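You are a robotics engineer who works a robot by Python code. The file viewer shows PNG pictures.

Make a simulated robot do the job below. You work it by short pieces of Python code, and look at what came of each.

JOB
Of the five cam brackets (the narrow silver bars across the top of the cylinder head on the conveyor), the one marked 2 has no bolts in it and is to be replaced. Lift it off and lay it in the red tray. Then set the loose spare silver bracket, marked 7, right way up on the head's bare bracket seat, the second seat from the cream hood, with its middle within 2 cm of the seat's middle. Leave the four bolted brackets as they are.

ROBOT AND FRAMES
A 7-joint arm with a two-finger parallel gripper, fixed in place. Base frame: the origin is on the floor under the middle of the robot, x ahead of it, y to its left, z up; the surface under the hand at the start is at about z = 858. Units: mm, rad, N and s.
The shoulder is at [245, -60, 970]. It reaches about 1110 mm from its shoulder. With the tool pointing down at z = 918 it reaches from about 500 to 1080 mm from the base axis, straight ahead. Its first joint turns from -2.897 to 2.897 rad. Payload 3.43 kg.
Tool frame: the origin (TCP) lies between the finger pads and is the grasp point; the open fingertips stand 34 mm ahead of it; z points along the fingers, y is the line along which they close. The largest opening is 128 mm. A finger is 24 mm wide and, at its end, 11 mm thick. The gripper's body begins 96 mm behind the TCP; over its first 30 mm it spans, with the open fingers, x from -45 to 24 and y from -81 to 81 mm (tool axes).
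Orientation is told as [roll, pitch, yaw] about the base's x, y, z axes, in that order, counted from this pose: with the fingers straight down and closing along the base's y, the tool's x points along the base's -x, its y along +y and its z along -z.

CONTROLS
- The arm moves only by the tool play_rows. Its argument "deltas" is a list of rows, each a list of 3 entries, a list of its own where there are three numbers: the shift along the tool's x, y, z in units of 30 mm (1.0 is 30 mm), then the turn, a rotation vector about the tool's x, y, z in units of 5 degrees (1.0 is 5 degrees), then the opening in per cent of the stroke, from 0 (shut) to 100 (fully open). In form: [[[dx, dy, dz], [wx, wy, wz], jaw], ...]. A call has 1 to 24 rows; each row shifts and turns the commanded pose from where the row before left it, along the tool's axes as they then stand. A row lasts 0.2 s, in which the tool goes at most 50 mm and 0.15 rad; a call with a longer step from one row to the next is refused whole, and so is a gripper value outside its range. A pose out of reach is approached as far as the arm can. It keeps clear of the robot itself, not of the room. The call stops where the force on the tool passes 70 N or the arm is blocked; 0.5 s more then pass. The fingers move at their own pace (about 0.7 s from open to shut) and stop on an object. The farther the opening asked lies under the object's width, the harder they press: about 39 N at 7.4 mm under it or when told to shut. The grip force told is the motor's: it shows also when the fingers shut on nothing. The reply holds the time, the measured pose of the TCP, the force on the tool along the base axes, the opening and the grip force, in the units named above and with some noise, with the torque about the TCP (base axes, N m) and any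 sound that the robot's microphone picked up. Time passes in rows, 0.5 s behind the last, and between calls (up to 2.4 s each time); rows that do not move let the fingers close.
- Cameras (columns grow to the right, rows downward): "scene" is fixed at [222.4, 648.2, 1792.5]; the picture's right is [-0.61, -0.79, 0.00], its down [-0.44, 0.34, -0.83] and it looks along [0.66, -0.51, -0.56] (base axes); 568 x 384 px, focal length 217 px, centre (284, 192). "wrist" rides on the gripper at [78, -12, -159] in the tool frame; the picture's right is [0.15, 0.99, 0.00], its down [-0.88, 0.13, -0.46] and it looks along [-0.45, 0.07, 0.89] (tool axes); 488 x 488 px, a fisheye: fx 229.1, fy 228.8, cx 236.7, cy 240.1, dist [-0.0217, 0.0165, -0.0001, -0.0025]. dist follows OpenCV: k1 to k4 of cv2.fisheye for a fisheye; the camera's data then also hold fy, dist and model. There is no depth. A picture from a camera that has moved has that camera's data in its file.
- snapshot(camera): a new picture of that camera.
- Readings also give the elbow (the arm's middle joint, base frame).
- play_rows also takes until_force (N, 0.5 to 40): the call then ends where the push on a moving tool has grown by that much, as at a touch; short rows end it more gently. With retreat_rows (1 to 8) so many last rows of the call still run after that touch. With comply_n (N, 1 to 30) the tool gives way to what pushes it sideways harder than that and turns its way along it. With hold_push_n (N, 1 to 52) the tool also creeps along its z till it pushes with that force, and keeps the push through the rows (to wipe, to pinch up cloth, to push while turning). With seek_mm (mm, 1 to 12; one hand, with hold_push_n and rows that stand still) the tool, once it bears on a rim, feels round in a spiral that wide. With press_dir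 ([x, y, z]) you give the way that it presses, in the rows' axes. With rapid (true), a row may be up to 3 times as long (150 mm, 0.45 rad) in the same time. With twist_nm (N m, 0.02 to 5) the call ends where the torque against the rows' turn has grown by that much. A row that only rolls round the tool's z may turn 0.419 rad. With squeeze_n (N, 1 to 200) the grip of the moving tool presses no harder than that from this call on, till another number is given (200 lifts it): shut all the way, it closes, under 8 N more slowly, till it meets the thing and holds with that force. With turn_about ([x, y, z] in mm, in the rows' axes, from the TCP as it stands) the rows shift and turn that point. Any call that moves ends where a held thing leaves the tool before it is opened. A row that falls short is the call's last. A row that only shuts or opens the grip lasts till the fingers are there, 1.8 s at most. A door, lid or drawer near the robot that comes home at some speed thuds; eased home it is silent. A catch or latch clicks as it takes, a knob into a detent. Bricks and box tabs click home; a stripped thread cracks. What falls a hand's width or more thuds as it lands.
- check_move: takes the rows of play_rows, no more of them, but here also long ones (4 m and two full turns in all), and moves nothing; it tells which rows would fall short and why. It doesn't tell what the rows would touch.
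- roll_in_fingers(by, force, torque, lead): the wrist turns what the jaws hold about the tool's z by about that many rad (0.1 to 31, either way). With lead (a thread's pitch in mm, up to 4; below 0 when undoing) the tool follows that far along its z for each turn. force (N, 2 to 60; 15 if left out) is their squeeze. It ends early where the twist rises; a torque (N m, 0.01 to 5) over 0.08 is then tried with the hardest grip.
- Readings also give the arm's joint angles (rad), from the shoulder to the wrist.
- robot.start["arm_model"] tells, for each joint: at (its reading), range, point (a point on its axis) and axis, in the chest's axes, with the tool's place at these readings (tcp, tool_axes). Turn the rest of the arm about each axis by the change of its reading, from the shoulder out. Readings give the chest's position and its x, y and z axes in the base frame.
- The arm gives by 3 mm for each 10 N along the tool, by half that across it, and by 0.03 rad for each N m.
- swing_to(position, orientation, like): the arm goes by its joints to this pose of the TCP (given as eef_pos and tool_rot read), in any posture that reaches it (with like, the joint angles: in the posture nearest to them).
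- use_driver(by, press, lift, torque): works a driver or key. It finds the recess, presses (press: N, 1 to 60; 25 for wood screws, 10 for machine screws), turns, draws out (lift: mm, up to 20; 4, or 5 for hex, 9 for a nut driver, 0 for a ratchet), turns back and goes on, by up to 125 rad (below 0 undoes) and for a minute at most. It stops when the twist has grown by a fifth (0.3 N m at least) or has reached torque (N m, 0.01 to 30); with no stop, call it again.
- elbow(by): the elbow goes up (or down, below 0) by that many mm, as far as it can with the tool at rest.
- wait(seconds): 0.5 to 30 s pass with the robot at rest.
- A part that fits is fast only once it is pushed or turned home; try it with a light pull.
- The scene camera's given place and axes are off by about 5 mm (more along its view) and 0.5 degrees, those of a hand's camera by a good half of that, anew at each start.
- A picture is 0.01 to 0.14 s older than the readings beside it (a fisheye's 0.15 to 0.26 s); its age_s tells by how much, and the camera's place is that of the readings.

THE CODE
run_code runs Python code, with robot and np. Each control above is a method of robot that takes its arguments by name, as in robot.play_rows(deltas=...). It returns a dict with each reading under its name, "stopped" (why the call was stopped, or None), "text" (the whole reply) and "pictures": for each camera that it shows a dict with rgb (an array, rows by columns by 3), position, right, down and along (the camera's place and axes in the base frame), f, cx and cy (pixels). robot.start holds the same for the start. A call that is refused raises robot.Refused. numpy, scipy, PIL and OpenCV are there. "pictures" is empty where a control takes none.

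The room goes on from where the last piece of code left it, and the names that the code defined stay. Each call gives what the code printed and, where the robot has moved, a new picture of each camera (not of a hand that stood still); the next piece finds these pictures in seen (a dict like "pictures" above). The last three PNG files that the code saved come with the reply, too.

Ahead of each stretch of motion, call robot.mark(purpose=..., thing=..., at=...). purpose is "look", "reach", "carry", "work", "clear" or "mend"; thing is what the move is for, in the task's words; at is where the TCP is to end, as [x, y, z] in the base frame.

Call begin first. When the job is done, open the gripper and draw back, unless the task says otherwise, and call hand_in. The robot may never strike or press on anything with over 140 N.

Request:
begin()

```text
The code runs in /workdir/runs/start0.
t: 0.0
eef_pos: [555.7, -128.1, 1363.3]
tool_rot: [0.002, -0.002, 0.001]
wrist_force: [0.1, -0.2, -0.6]
moment: [-0.02, 0.04, 0.01]
width: 127.8
grasp_force: 0.0
joint angles: [0.63, -0.229, 0.309, 1.382, 0.194, 1.972, -0.506]
elbow: [201.2, -10.9, 1422.4]
chest position: [258.9, 0.2, 966.6]
chest axes: [[0.9999, -0.0003, -0.0137], [0.0003, 1.0, 0.0], [0.0137, 0.0, 0.9999]]
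at 0 s; pictures: scene, wrist
```

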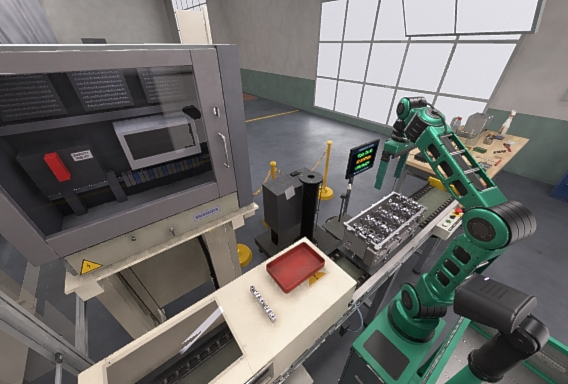

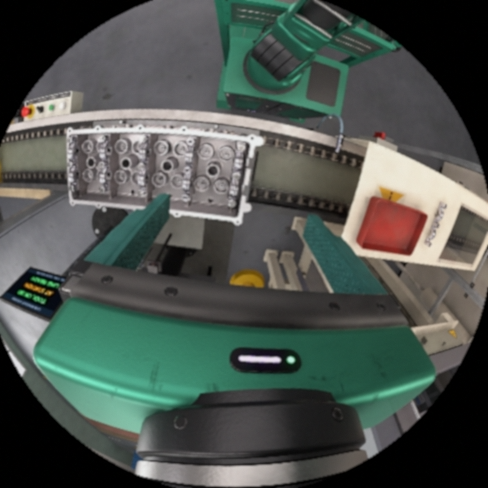

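```python
import cv2, json
from PIL import Image
s=robot.start
for k,v in s.items():
    if k!='pictures': print(k, v)
for c,p in s['pictures'].items():
    print(c,{k:(v if k!='rgb' else v.shape) for k,v in p.items()})
def up(img,box,f,name):
    x0,y0,x1,y1=box
    im=cv2.resize(np.asarray(img)[y0:y1,x0:x1],None,fx=f,fy=f,interpolation=cv2.INTER_CUBIC)
    Image.fromarray(im).save(name)
P0=s['pictures']
up(P0['scene']['rgb'],(230,170,450,340),5,'a.png')
up(P0['wrist']['rgb'],(50,100,290,240),5,'b.png')
up(P0['wrist']['rgb'],(330,130,488,290),6,'c.png')
```

```text
stopped None
text t: 0.0
eef_pos: [555.7, -128.1, 1363.3]
tool_rot: [0.002, -0.002, 0.001]
wrist_force: [0.1, -0.2, -0.6]
moment: [-0.02, 0.04, 0.01]
width: 127.8
grasp_force: 0.0
joint angles: [0.63, -0.229, 0.309, 1.382, 0.194, 1.972, -0.506]
elbow: [201.2, -10.9, 1422.4]
chest position: [258.9, 0.2, 966.6]
chest axes: [[0.9999, -0.0003, -0.0137], [0.0003, 1.0, 0.0], [0.0137, 0.0, 0.9999]]
t 0.0
eef_pos [555.7, -128.1, 1363.3]
tool_rot [0.002, -0.002, 0.001]
wrist_force [0.1, -0.2, -0.6]
moment [-0.02, 0.04, 0.01]
width 127.8
grasp_force 0.0
joint angles [0.63, -0.229, 0.309, 1.382, 0.194, 1.972, -0.506]
elbow [201.2, -10.9, 1422.4]
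chest position [258.9, 0.2, 966.6]
chest axes [[0.9999, -0.0003, -0.0137], [0.0003, 1.0, 0.0], [0.0137, 0.0, 0.9999]]
arm_model {'at': [0.62937, -0.22794, 0.30823, 1.38143, 0.19338, 1.97135, -0.50632], 'range': [[-2.86234, 2.86234], [-1.46608, 2.05949], [-2.56563, 2.56563], [0.03491, 2.56563], [-1.46608, 1.46608], [-2.00713, 2.00713], [-3.00197, 3.00197]], 'point': [[-11.2, -60.0, -146.5], [-13.3, -60.0, 3.5], [-40.1, -41.8, 136.3], [-64.3, -11.8, 455.7], [197.9, -90.1, 622.8], [266.4, -128.7, 658.3], [268.4, -128.6, 588.3]], 'axis': [[0.0137, 0.0, -0.9999], [0.5886, 0.8084, 0.008], [-0.196, 0.1331, 0.9715], [0.3229, 0.9442, -0.0642], [0.3668, -0.1874, -0.9113], [0.4846, 0.8746, 0.0152], [0.028, 0.0018, -0.9996]], 'slides': [False, False, False, False, False, False, False], 'tcp': [273.5, -128.2, 407.4], 'tool_axes': [[-0.9996, -0.0003, -0.028], [-0.0003, 1.0, 0.0018], [0.028, 0.0018, -0.9996]]}
scene {'position': array([ 222.4,  648.2, 1792.5]), 'right': array([-0.6103, -0.7921,  0.    ]), 'down': array([-0.4409,  0.3397, -0.8308]), 'along': array([ 0.6581, -0.5071, -0.5566]), 'f': 217.1, 'cx': 284.0, 'cy': 192.0, 'age_s': 0.05, 'rgb': (384, 568, 3)}
wrist {'position': array([ 478.8, -141.6, 1521.1]), 'right': array([-0.1456,  0.9893,  0.0028]), 'down': array([0.8808, 0.1283, 0.4557]), 'along': array([ 0.4504,  0.0689, -0.8901]), 'f': 229.1, 'cx': 236.7, 'cy': 240.1, 'fy': 228.8, 'dist': array([-0.0217,  0.0165, -0.0001, -0.0025]), 'model': 'fisheye', 'age_s': 0.246, 'rgb': (488, 488, 3)}
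at 0 s; pictures: a.png, b.png, c.png
```

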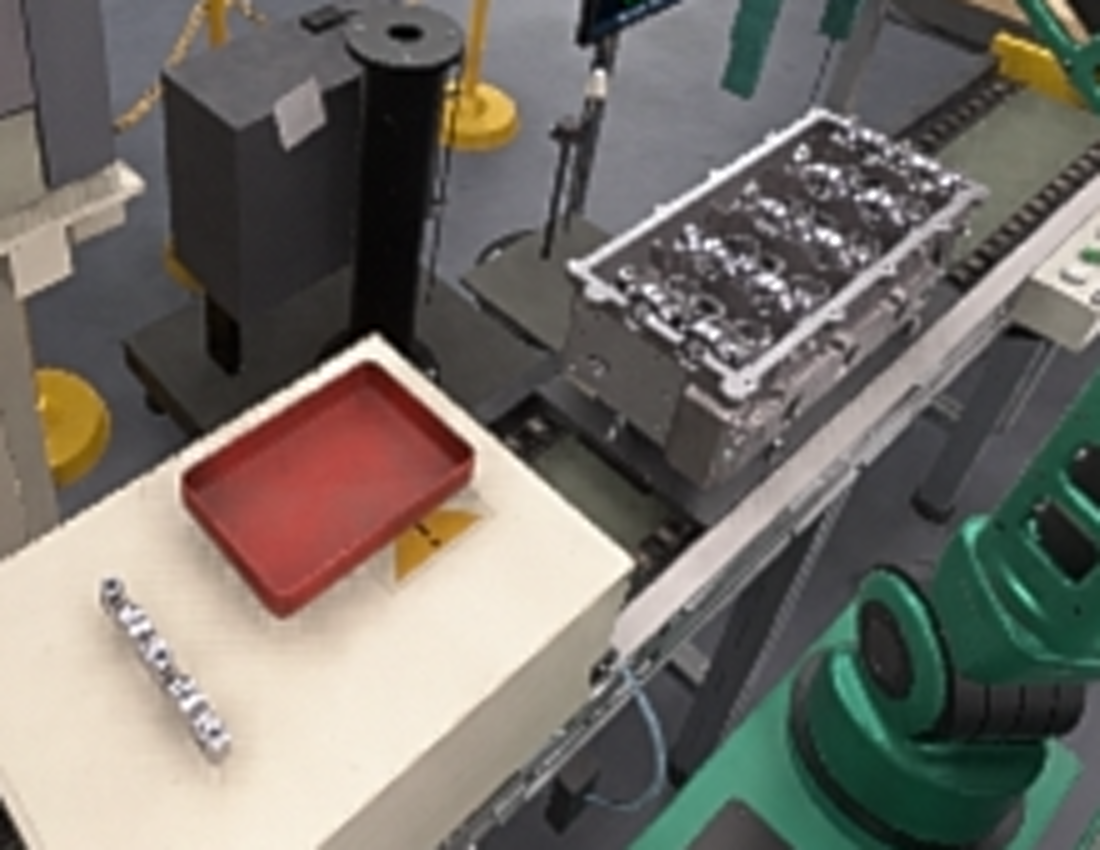

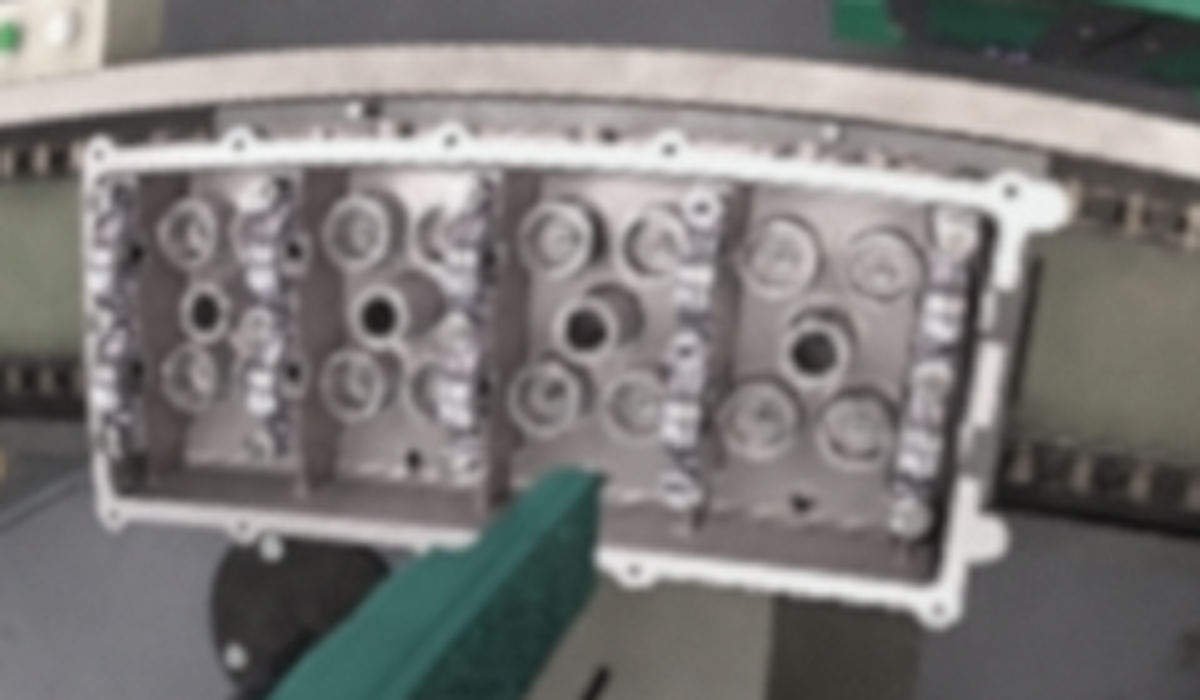

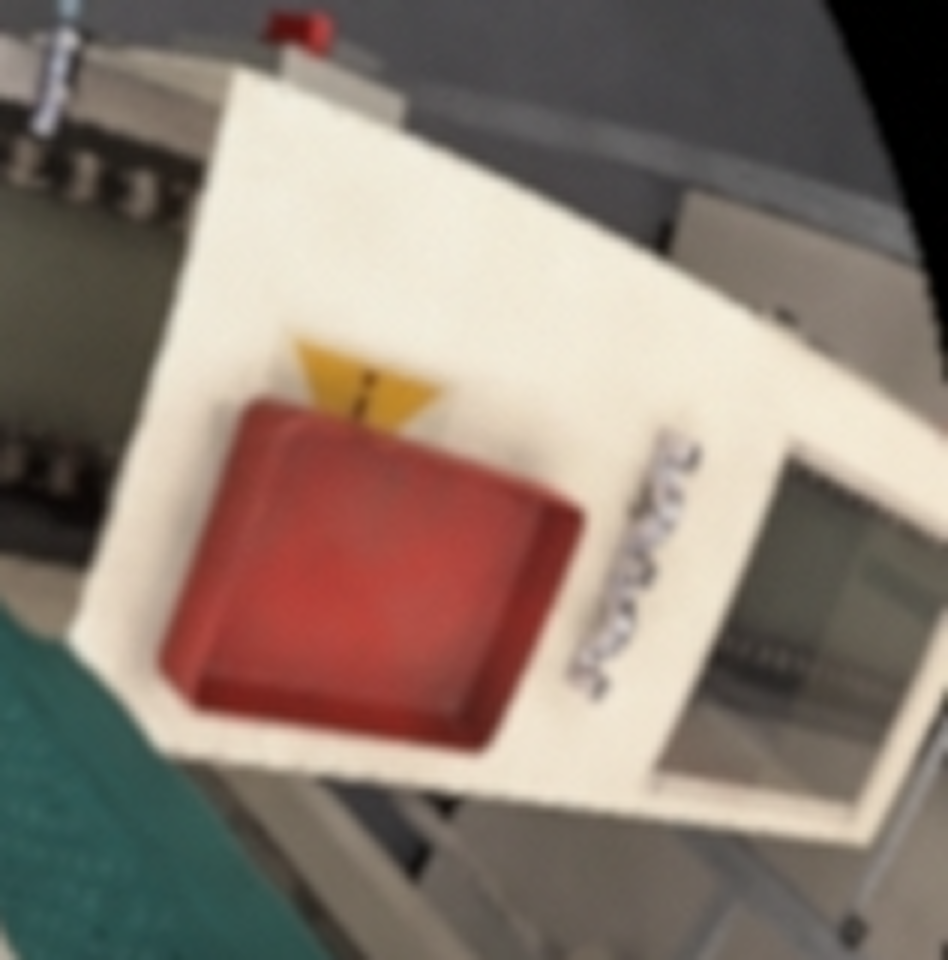

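```python
from scipy.spatial.transform import Rotation as Rot
def ray(p,u,v):
    if p.get('model')=='fisheye':
        K=np.array([[p['f'],0,p['cx']],[0,p['fy'],p['cy']],[0,0,1.]])
        xd=(u-p['cx'])/p['f']; yd=(v-p['cy'])/p['fy']; td=np.hypot(xd,yd); t=td
        k=p['dist']
        for _ in range(20): t=td/(1+k[0]*t**2+k[1]*t**4+k[2]*t**6+k[3]*t**8)
        d=np.array([np.sin(t)*xd/max(td,1e-9),np.sin(t)*yd/max(td,1e-9),np.cos(t)])
    else:
        d=np.array([(u-p['cx'])/p['f'],(v-p['cy'])/p['f'],1.])
    w=d[0]*np.array(p['right'])+d[1]*np.array(p['down'])+d[2]*np.array(p['along'])
    return np.array(p['position'],float),w/np.linalg.norm(w)
def proj(p,X):
    X=np.asarray(X,float); d=X-np.array(p['position'])
    x=d@np.array(p['right']);y=d@np.array(p['down']);z=d@np.array(p['along'])
    if p.get('model')=='fisheye':
        r=np.hypot(x,y);t=np.arctan2(r,z);k=p['dist']
        td=t*(1+k[0]*t**2+k[1]*t**4+k[2]*t**6+k[3]*t**8)
        return np.stack([p['cx']+p['f']*td*x/np.maximum(r,1e-9),p['cy']+p['fy']*td*y/np.maximum(r,1e-9)],-1)
    return np.stack([p['cx']+p['f']*x/z,p['cy']+p['f']*y/z],-1)
def tri(*obs):
    A=np.zeros((3,3));b=np.zeros(3);rs=[]
    for p,u,v in obs:
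        o,d=ray(p,u,v);M=np.eye(3)-np.outer(d,d);A+=M;b+=M@o;rs.append((o,M))
    X=np.linalg.solve(A,b)
    return X.round(1),[round(float(np.linalg.norm(M@(X-o))),1) for o,M in rs]
def onz(p,u,v,z):
    o,d=ray(p,u,v);return o+d*(z-o[2])/d[2]
def un(pt,box,f): return ((pt[0]+.5)/f-.5+box[0],(pt[1]+.5)/f-.5+box[1])
def ortho(p,z,xr,yr,res,name=None,grid=None):
    # picture: right=+y, down=+x
    xs=np.arange(xr[0],xr[1],res);ys=np.arange(yr[0],yr[1],res)
    Y,X=np.meshgrid(ys,xs);uv=proj(p,np.stack([X,Y,np.full_like(X,z)],-1)).astype(np.float32)
    im=cv2.remap(np.asarray(p['rgb']),uv[...,0],uv[...,1],cv2.INTER_CUBIC)
    if grid:
        im=im.copy()
        for x in range(int(np.ceil(xr[0]/grid)*grid),int(xr[1]),grid):
            r=int(round((x-xr[0])/res));cv2.line(im,(0,r),(12,r),(255,255,0),1);cv2.putText(im,str(x),(14,r+4),0,.4,(255,255,0),1)
        for y in range(int(np.ceil(yr[0]/grid)*grid),int(yr[1]),grid):
            c=int(round((y-yr[0])/res));cv2.line(im,(c,0),(c,12),(255,255,0),1);cv2.putText(im,str(y),(c-14,24),0,.4,(255,255,0),1)
    if name: Image.fromarray(im).save(name)
    return im
S=P0['scene'];W=P0['wrist']
sa=lambda *q:(S,*un(q,(230,170),5)); wb=lambda *q:(W,*un(q,(50,100),5)); wc=lambda *q:(W,*un(q,(330,130),6))
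for n,a,b in [('h1',sa(738,383),wb(1010,190)),('h2',sa(578,266),wb(938,608)),('h3',sa(820,113),wb(113,515)),('h4',sa(977,190),wb(98,152)),
 ('hood1',sa(634,563),wc(237,70)),('hood2',sa(375,335),wc(70,635)),
 ('tr1',sa(473,455),wc(255,402)),('tr2',sa(368,362),wc(160,662)),('tr3',sa(183,480),wc(485,748)),('tr4',sa(280,603),wc(583,512)),
 ('sp1',sa(217,745),wc(682,440)),('sp2',sa(110,588),wc(590,690))]:
    print(n,*tri(a,b))
```

```text
h1 [ 494.5 -105.3 1040.2] [10.0, 10.0]
h2 [ 682.9 -108.5 1042.6] [9.1, 9.1]
h3 [ 667.8 -524.2 1071.9] [6.2, 6.2]
h4 [ 486.8 -519.2 1074. ] [5.2, 5.2]
hood1 [ 434.9  141.7 1069.5] [5.2, 5.2]
hood2 [ 688.4  147.4 1076.1] [30.3, 30.3]
tr1 [ 558.5  178.4 1088.5] [11.8, 11.8]
tr2 [ 675.8  180.2 1086.9] [17.5, 17.5]
tr3 [ 676.8  377.3 1096.2] [8.0, 8.0]
tr4 [ 555.9  378.6 1093.4] [6.4, 6.4]
sp1 [ 511.4  461.5 1073.7] [8.7, 8.7]
sp2 [ 644.5  461.9 1077.8] [8.0, 8.0]
at 0 s; pictures: none, as the robot has not moved
```

```python
def snap(cam,n=4):
    ps=[]
    for i in range(n):
        r=robot.snapshot(camera=cam);ps.append(r['pictures'][cam])
    p=dict(ps[-1])
    p['rgb']=np.mean([q['rgb'].astype(float) for q in ps],0).round().astype(np.uint8)
    for k in ('position','right','down','along'): p[k]=np.mean([q[k] for q in ps],0)
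    p['r']={k:v for k,v in r.items() if k!='pictures'}
    return p
W0=snap('wrist',6);S0=snap('scene',6)
print(W0['r'],W0['position'])
ortho(W0,1050,(450,720),(-580,-60),0.45,'a.png',20);
ortho(W0,1072,(400,740),(100,560),0.45,'b.png',20);
up(S0['rgb'],(335,180,435,275),10,'c.png')
```

```text
{'stopped': None, 'text': 'taken', 'taken': ''} [ 478.8 -141.6 1521.1]
at 0 s; pictures: a.png, b.png, c.png
```

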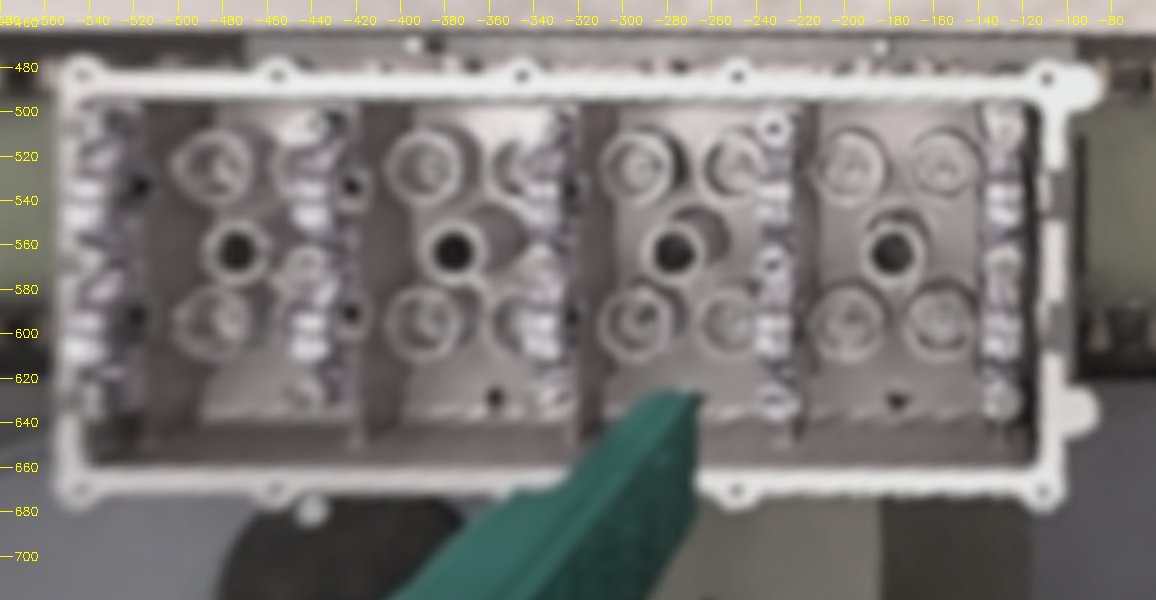

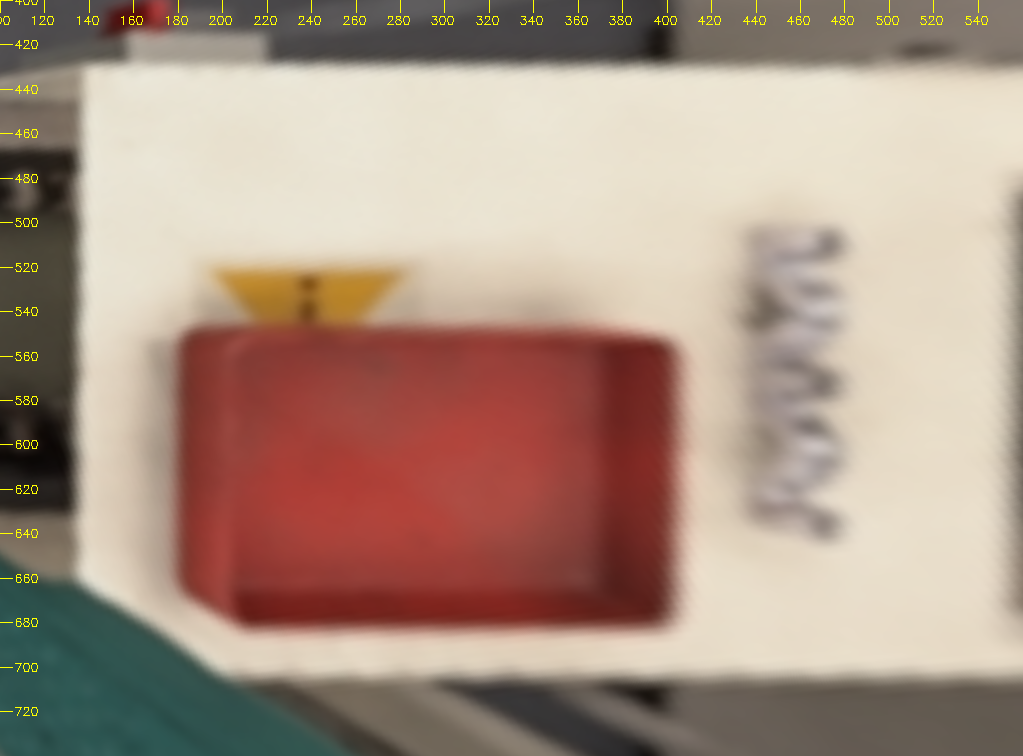

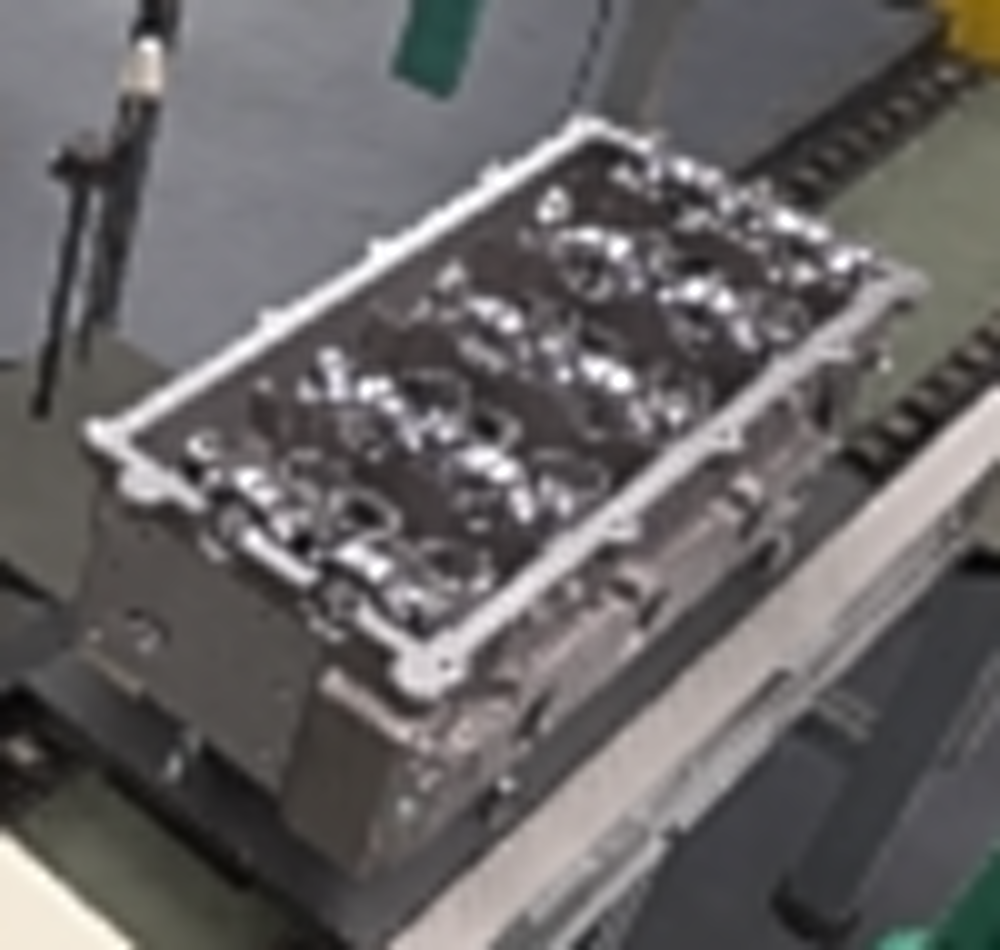

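```python
R0=np.diag([-1.,1,-1])
st={'r':robot.start}
def Rm(rpy): return Rot.from_euler('xyz',rpy).as_matrix()@R0
def rows_for(pts,rots,jaws,p0=None,r0=None):
    p=np.array(st['r']['eef_pos'] if p0 is None else p0,float);R=Rm(st['r']['tool_rot'] if r0 is None else r0);rows=[]
    for q,rp,j in zip(pts,rots,jaws):
        Rn=Rm(rp);d=R.T@(np.array(q)-p)/30;w=Rot.from_matrix(R.T@Rn).as_rotvec()/np.radians(5)
        rows.append([[float(a) for a in d],[float(a) for a in w],float(j)]);p=np.array(q,float);R=Rn
    return rows
def ease(n):
    t=np.arange(1,n+1)/n;return t*t*(3-2*t)
def line(goal,rpy,j0,j1,n):
    p=np.array(st['r']['eef_pos']);r=np.array(st['r']['tool_rot']);e=ease(n)
    return rows_for([p+(np.array(goal)-p)*a for a in e],[r+(np.array(rpy)-r)*a for a in e],[j0+(j1-j0)*a for a in e])
def play(rows,**k):
    r=robot.play_rows(deltas=rows,**k);st['r']=r;print(r['text']);return r
pc=lambda mm:mm/128*100
rows=line([568,-228,1165],[0,0,0],100,pc(44),10)
print(robot.check_move(deltas=rows)['text'])
robot.mark(purpose='reach',thing='cam bracket marked 2',at=[568,-228,1075])
play(rows)
W1=snap('wrist',6)
up(W1['rgb'],(0,0,488,300),2.4,'a.png')
ortho(W1,1055,(470,700),(-360,-100),0.25,'b.png',20);
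```

```text
every row is in reach
t: 3.4
eef_pos: [564.1, -226.4, 1163.2]
tool_rot: [0.0, -0.003, 0.001]
wrist_force: [0.6, 0.1, -0.1]
moment: [-0.02, 0.04, -0.02]
width: 43.0
grasp_force: 0.1
joint angles: [0.201, -0.23, -0.183, 1.897, 0.297, 1.45, -0.674]
elbow: [177.7, -56.8, 1420.4]
joints allow a turn about the tool's z of: [4.189, -3.316]
chest position: [258.9, 0.2, 966.6]
chest axes: [[0.9999, -0.0003, -0.0137], [0.0003, 1.0, 0.0], [0.0137, 0.0, 0.9999]]
at 3 s; pictures: scene, wrist, a.png, b.png
```

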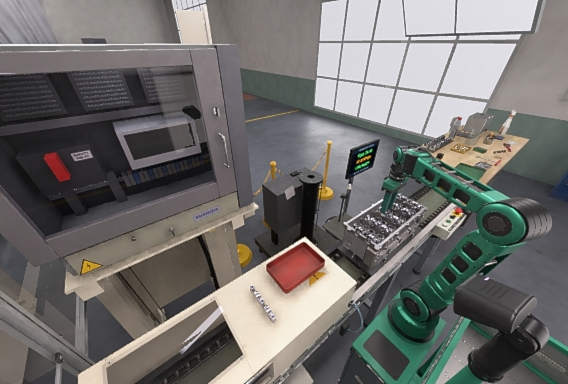

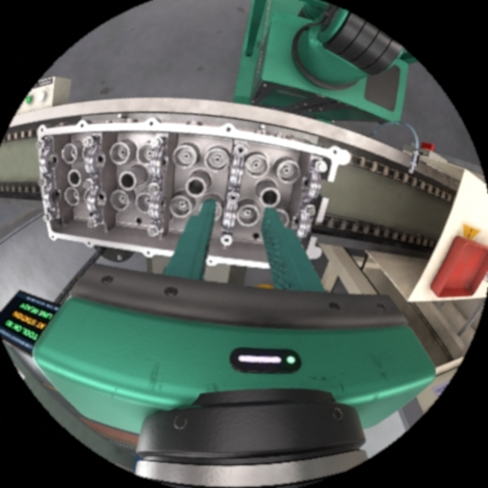

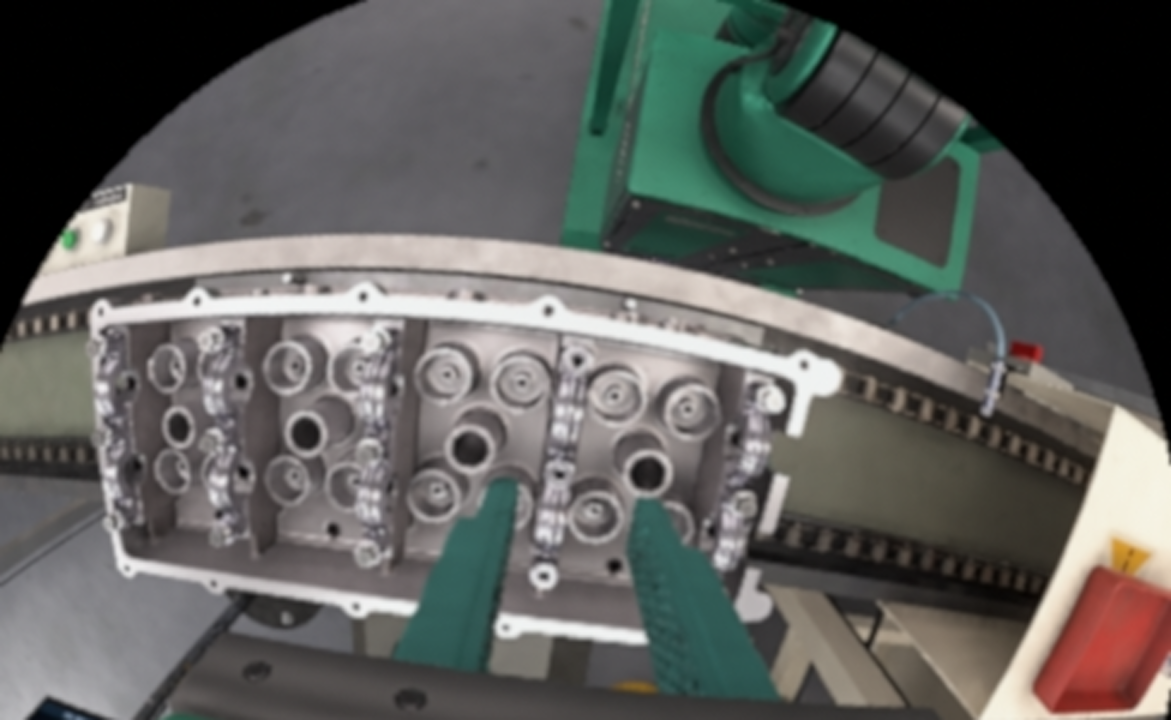

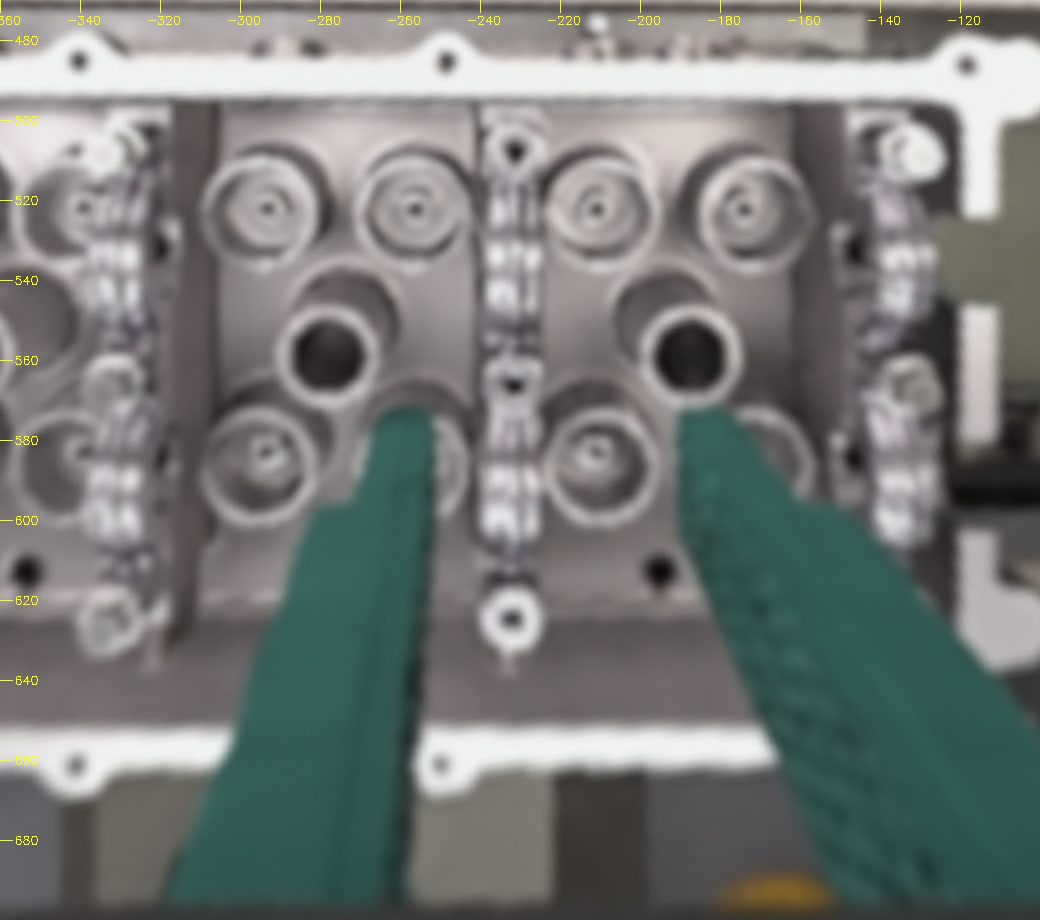

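```python
def fo(p,z,xr,yr,res): 
    return lambda c,r:(p,*proj(p,[xr+r*res,yr+c*res,z]))
o0=fo(W0,1050,450,-580,.45);o1=fo(W1,1055,470,-360,.25)
for n,a,b in [('rimA',o0(1047,79),o1(966,65)),('rimB',o0(737,76),o1(447,61)),('rimC',o0(522,76),o1(79,61)),('rimD',o0(737,490),o1(441,765)),
 ('b2 near',o0(773,129),o1(515,150)),('b2 mid',o0(771,265),o1(513,385)),('b2 far',o0(772,401),o1(512,619)),
 ('tubeR',o0(891,254),o1(690,356)),('tubeL',o0(674,253),o1(326,357)),('bolt1',o0(1004,126),o1(918,155)),('floorhole',o0(897,402),o1(660,571)),
 ('cup',o0(852,172),o1(599,212)),('cup2',o0(637,325),o1(258,467))]:
    print(n,*tri(a,b))
print(W1['position'],W1['along'])
up(W1['rgb'],(130,115,350,275),5,'a.png')
up(W1['rgb'],(30,115,190,265),7,'b.png')
```

```text
rimA [ 486.  -107.4 1030.3] [0.2, 0.2]
rimB [ 484.7 -248.5 1048.9] [0.5, 0.5]
rimC [ 484.6 -325.7 1093.9] [1.0, 1.0]
rimD [ 677.  -251.5 1032.1] [1.0, 1.0]
b2 near [ 507.6 -231.2 1054.5] [0.1, 0.1]
b2 mid [ 567.9 -232.1 1052.6] [0.9, 0.9]
b2 far [ 630.9 -232.6 1045.3] [1.3, 1.3]
tubeR [ 569.  -181.1 1020.6] [0.7, 0.7]
tubeL [ 567.7 -283.3 1025.7] [0.6, 0.6]
bolt1 [ 507.9 -128.2 1049.5] [1.3, 1.3]
floorhole [ 656.2 -181.5  966.5] [1.8, 1.8]
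cup [ 532.8 -203.5  989.4] [0.9, 0.9]
cup2 [ 607.3 -307.7 1002.4] [1.1, 1.1]
[ 486.8 -238.1 1322. ] [ 0.4542  0.0659 -0.8884]
at 3 s; pictures: a.png, b.png
```

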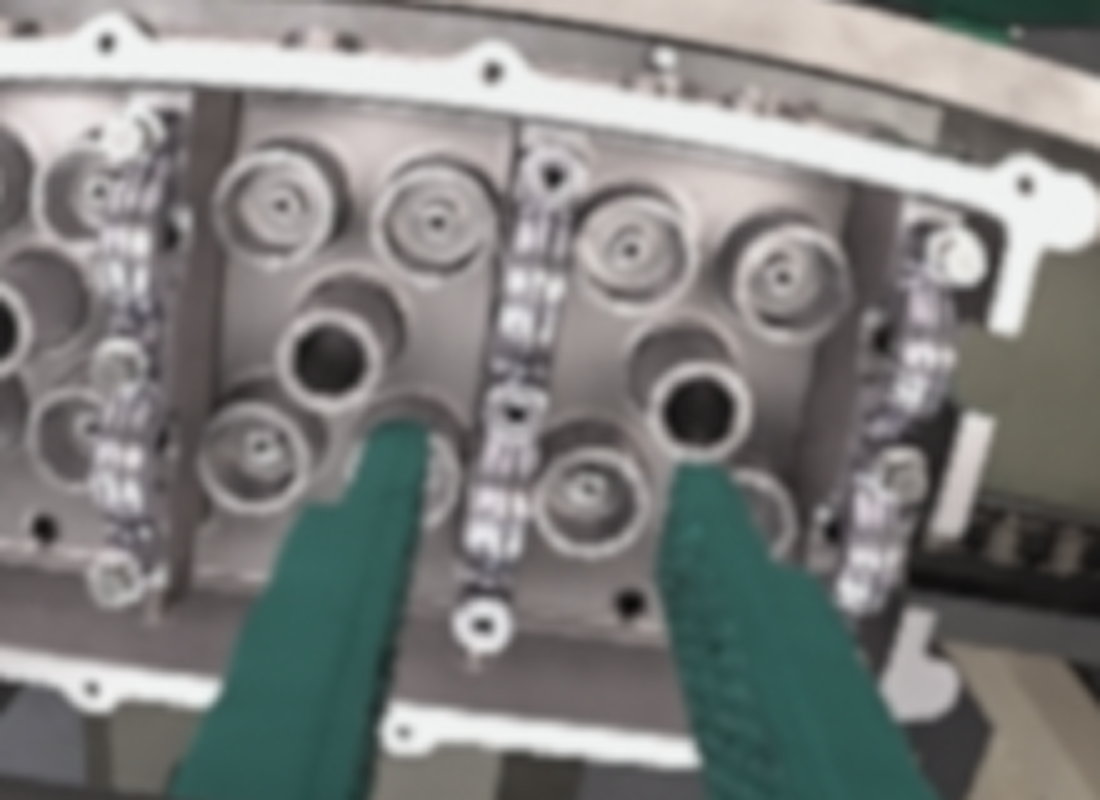

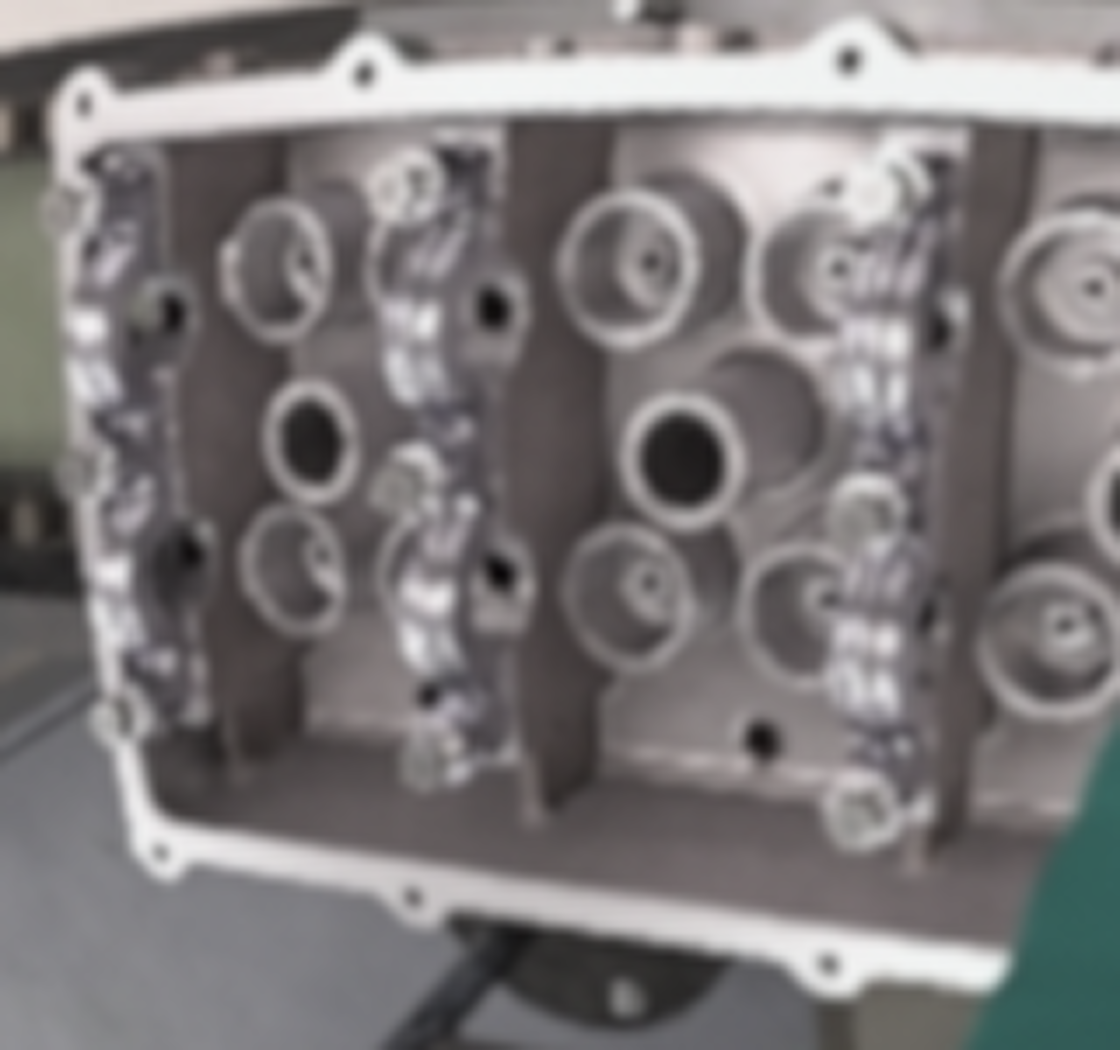

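```python
from scipy.optimize import least_squares
def dark(p,u,v,r=2.5,sg=0.6):
    g=cv2.GaussianBlur(p['rgb'].astype(np.float32).mean(2),(0,0),sg)
    us=np.arange(u-r,u+r,.05,dtype=np.float32);vs=np.arange(v-r,v+r,.05,dtype=np.float32)
    from scipy.ndimage import map_coordinates
    U,V=np.meshgrid(us,vs);im=map_coordinates(g,[V,U],order=3)
    im[np.hypot(U-u,V-v)>r]=999
    i=np.unravel_index(im.argmin(),im.shape);return float(U[i]),float(V[i])
F={}
def add(n,key,p,u,v,r=1.2):
    q=dark(p,u,v,r) if r else (u,v);F.setdefault(n,{})[key]=q;print(n,key,np.round([u,v],1),np.round(q,2))
for n,c in dict(A=(1047,79),B=(737,76),C=(522,76),E=(278,76),G=(83,75),D=(737,490),H=(1043,490),J=(275,490),K=(82,490),b_n=(773,129),b_m=(771,265),b_f=(772,401),fh=(897,402),fh2=(495,398)).items():
    add(n,'W0',*o0(*c))
b1=lambda *q:(W1,*un(q,(30,115),7)); a1=lambda *q:(W1,*un(q,(130,115),5))
for n,c in dict(A=a1(1024,185),B=a1(492,72),C=a1(106,42),E=b1(364,73),G=b1(84,104),D=a1(404,733),I=b1(828,965),J=b1(413,897),K=b1(161,852),b_n=a1(551,175),b_m=a1(514,412),b_f=a1(483,625),fh=a1(630,603),fh2=a1(43,527)).items():
    add(n,'W1',*c)
cams={'W0':W0,'W1':W1}
def adj(p,w,t):
    B=np.stack([p['right'],p['down'],p['along']],1);Bn=B@Rot.from_rotvec(w).as_matrix()
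    q=dict(p);q['right'],q['down'],q['along']=Bn.T;q['position']=np.array(p['position'])+B@t;return q
def bundle(F,cams,groups,verbose=True):
    names=[n for n in F if len(F[n])>1];keys=list(cams)
    X0=[onz(cams[list(F[n])[-1]],*F[n][list(F[n])[-1]],1025) for n in names]
    def unp(x): 
        return x[:3],x[3:6],x[6:6+6*len(keys)].reshape(-1,6),x[6+6*len(keys):].reshape(-1,3)
    def res(x):
        w,t,e,X=unp(x);r=[w/0.005,t/3,(e[:,:3]/0.0015).ravel(),(e[:,3:]/0.5).ravel()]
        for i,k in enumerate(keys):
            q=adj(cams[k],w+e[i,:3],t+e[i,3:])
            for n,P in zip(names,X):
                if k in F[n]: r.append((proj(q,P)-F[n][k])/0.25)
        for g in groups:
            z=np.array([X[names.index(n)][2] for n in g if n in names]);r.append((z-z.mean())/0.5)
        return np.concatenate(r)
    x0=np.concatenate([np.zeros(6+6*len(keys)),np.ravel(X0)])
    so=least_squares(res,x0,x_scale='jac',loss='soft_l1');w,t,e,X=unp(so.x)
    sd=np.sqrt(np.diag(np.linalg.inv(so.jac.T@so.jac)));sX=unp(sd)[3]
    if verbose:
        print('cost',so.cost,'w',w.round(4),'t',t.round(1));print(e.round(4))
        for n,P,s_ in zip(names,X,sX): print(n,P.round(1),s_.round(1))
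    return w,t,{k:adj(cams[k],w+e[i,:3],t+e[i,3:]) for i,k in enumerate(keys)},dict(zip(names,X))
groups=[list('ABCEGDHIJK'),['b_n','b_m','b_f'],['fh','fh2']]
w,t,C,X=bundle(F,cams,groups)
```

```text
A W0 [251.8 137.9] [251.71 137.82]
B W0 [183.3 129.4] [183.41 129.46]
C W0 [139.7 127.7] [139.67 127.67]
E W0 [ 97.4 128.6] [ 97.26 128.45]
G W0 [ 69.4 130.4] [ 69.18 130.36]
D W0 [176.5 213.6] [176.33 213.72]
H W0 [237.3 221.3] [237.17 221.78]
J W0 [ 98.1 205.1] [ 97.96 205.21]
K W0 [ 72.4 202.6] [ 72.17 202.89]
b_n W0 [189.7 141.3] [189.84 141.17]
b_m W0 [186.4 169.9] [186.55 169.92]
b_f W0 [184.4 197.4] [184.39 197.02]
fh W0 [209.8 200.6] [209.82 200.43]
fh2 W0 [132.3 191.6] [132.26 191.49]
A W1 [334.4 151.6] [334.6 151.6]
B W1 [228. 129.] [228.05 129.  ]
C W1 [150.8 123. ] [150.85 123.1 ]
E W1 [ 81.6 125. ] [ 81.62 125.1 ]
G W1 [ 41.6 129.4] [ 41.52 129.53]
D W1 [210.4 261.2] [210.25 261.05]
I W1 [147.9 252.4] [147.91 252.33]
J W1 [ 88.6 242.7] [ 88.57 242.81]
K W1 [ 52.6 236.3] [ 52.47 236.39]
b_n W1 [239.8 149.6] [240.25 149.95]
b_m W1 [232.4 197. ] [232.7 197.4]
b_f W1 [226.2 239.6] [226.2  239.65]
fh W1 [255.6 235.2] [255.6  235.35]
fh2 W1 [138.2 220. ] [138.3 220.2]
cost 4.746714116080488 w [-0.0018  0.0124  0.0021] t [-0.  0.  0.]
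[[-1.000e-04  8.000e-04  4.000e-04  2.045e-01  1.700e-03  1.097e-01]
 [-0.000e+00 -3.000e-04 -2.000e-04 -2.050e-01 -1.600e-03 -1.090e-01]]
A [ 485.6 -100.5 1024.2] [3.6 3.6 3.6]
B [ 485.2 -246.4 1024.3] [3.4 3.4 3.6]
C [ 485.3 -348.4 1024.2] [3.4 3.6 3.6]
E [ 485.4 -462.8 1024.2] [3.5 4.  3.6]
G [ 485.4 -553.8 1024.2] [3.7 4.5 3.6]
D [ 681.3 -247.1 1024.2] [3.6 3.8 3.6]
J [ 681.  -463.7 1024.2] [3.7 4.4 3.6]
K [ 681.  -554.2 1024.2] [3.9 5.  3.6]
b_n [ 509.1 -227.5 1037.7] [3.3 3.4 3.9]
b_m [ 571.7 -227.8 1037.7] [3.4 3.5 3.9]
b_f [ 633.7 -227.9 1037.7] [3.5 3.7 3.8]
fh [ 659.1 -174.6  958.3] [4. 4. 5.]
fh2 [ 658.1 -389.8  958.3] [3.8 4.4 5. ]
at 3 s; pictures: none, as the robot has not moved
```

```python
def overlay(p,cs,tcp,rpy,wd,box,f,name):
    x0,y0,x1,y1=box
    im=cv2.resize(p['rgb'][y0:y1,x0:x1],None,fx=f,fy=f,interpolation=cv2.INTER_CUBIC)
    R=Rm(rpy)
    for q,col in zip(cs,[(255,0,0),(255,255,0)]):
        for sg in (-1,1):
            pts=np.array([[12,sg*(wd/2+11),34],[12,sg*wd/2,34],[-12,sg*wd/2,34],[-12,sg*wd/2,-20],[12,sg*wd/2,-20],[12,sg*wd/2,34]])
            uv=(proj(q,np.array(tcp)+pts@R.T)-[x0,y0]+.5)*f-.5
            cv2.polylines(im,[uv.round().astype(np.int32)],False,col,1)
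    Image.fromarray(im).save(name)
r1=st['r']
overlay(W1,[W1,C['W1']],r1['eef_pos'],r1['tool_rot'],43,(170,180,320,300),7,'a.png')
overlay(W0,[W0,C['W0']],s['eef_pos'],s['tool_rot'],127.8,(110,180,370,300),4,'b.png')
for p,r in ((W0,s),(W1,r1)):
    R=Rm(r['tool_rot']);print(R.T@(p['position']-r['eef_pos']),R.T@p['right'],R.T@p['down'],R.T@p['along'])
```

```text
[  76.59770793  -13.1071596  -157.98004148] [ 0.14460474  0.9894493  -0.00111032] [-0.8818375   0.12832676 -0.45368149] [-0.44868758  0.06666743  0.89113427]
[  76.83491416  -11.62269416 -159.03122004] [1.44312878e-01 9.89544805e-01 5.67064567e-04] [-0.8804022   0.12872104 -0.45636085] [-0.45159843  0.06544577  0.8897588 ]
at 3 s; pictures: a.png, b.png
```

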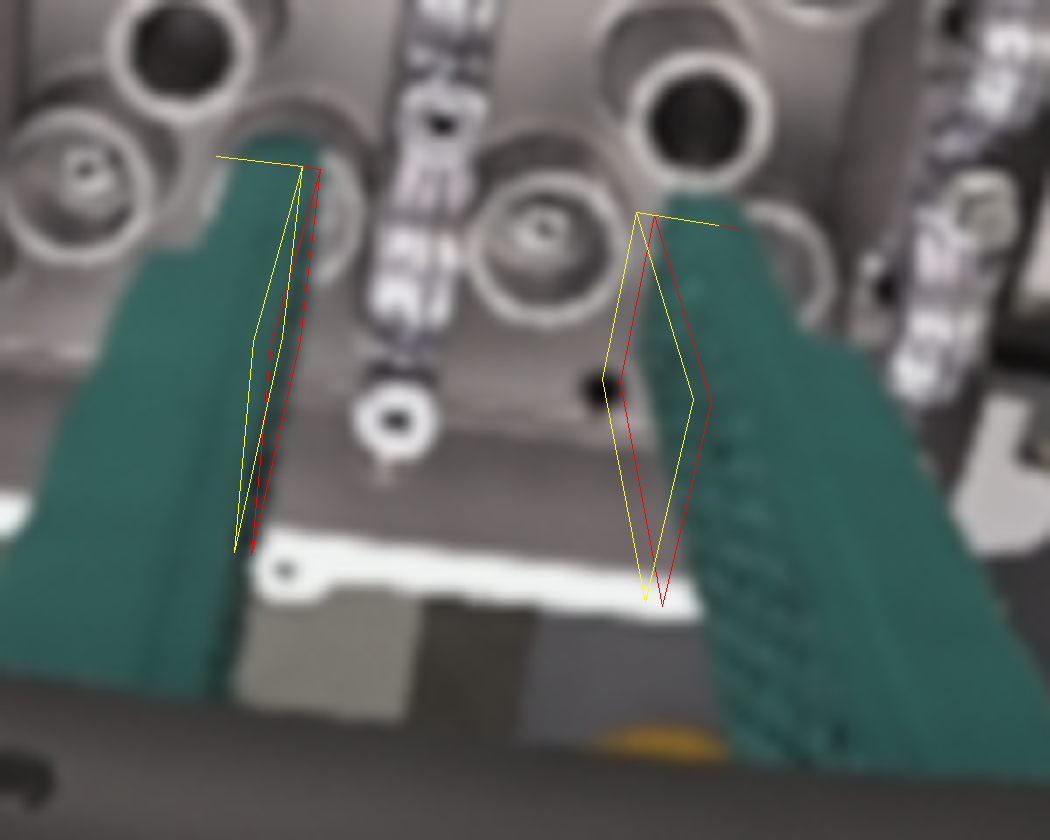

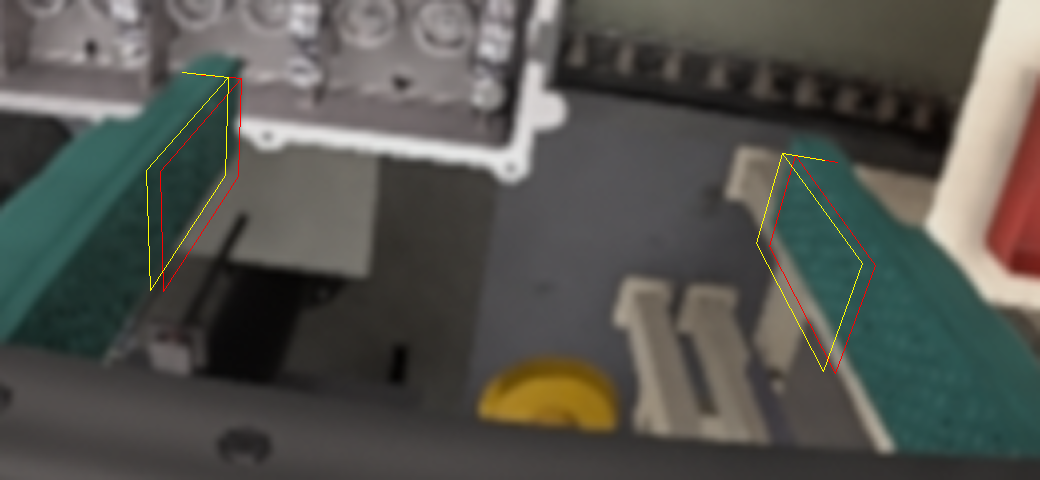

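```python
robot.mark(purpose='reach',thing='cam bracket marked 2',at=[572,-231,1053])
r2=play(line([572.5,-231,1095],[0,0,0],pc(43),pc(43),6))
W2=snap('wrist',6)
print(W2['position'])
overlay(W2,[W2],r2['eef_pos'],r2['tool_rot'],43,(110,110,380,300),4,'a.png')
ortho(W2,1037,(470,700),(-360,-100),0.25,'b.png',20);
```

```text
t: 5.0
eef_pos: [574.7, -232.8, 1094.8]
tool_rot: [0.0, 0.0, -0.001]
wrist_force: [-0.3, 0.2, -0.2]
moment: [0.01, 0.0, 0.0]
width: 43.0
grasp_force: 0.0
joint angles: [0.131, -0.195, -0.281, 2.037, 0.169, 1.279, -0.569]
elbow: [194.4, -66.3, 1425.5]
joints allow a turn about the tool's z of: [3.665, -2.443]
chest position: [258.9, 0.2, 966.6]
chest axes: [[0.9999, -0.0002, -0.0136], [0.0002, 1.0, 0.0], [0.0136, 0.0, 0.9999]]
[ 496.5 -244.6 1252. ]
at 5 s; pictures: scene, wrist, a.png, b.png
```

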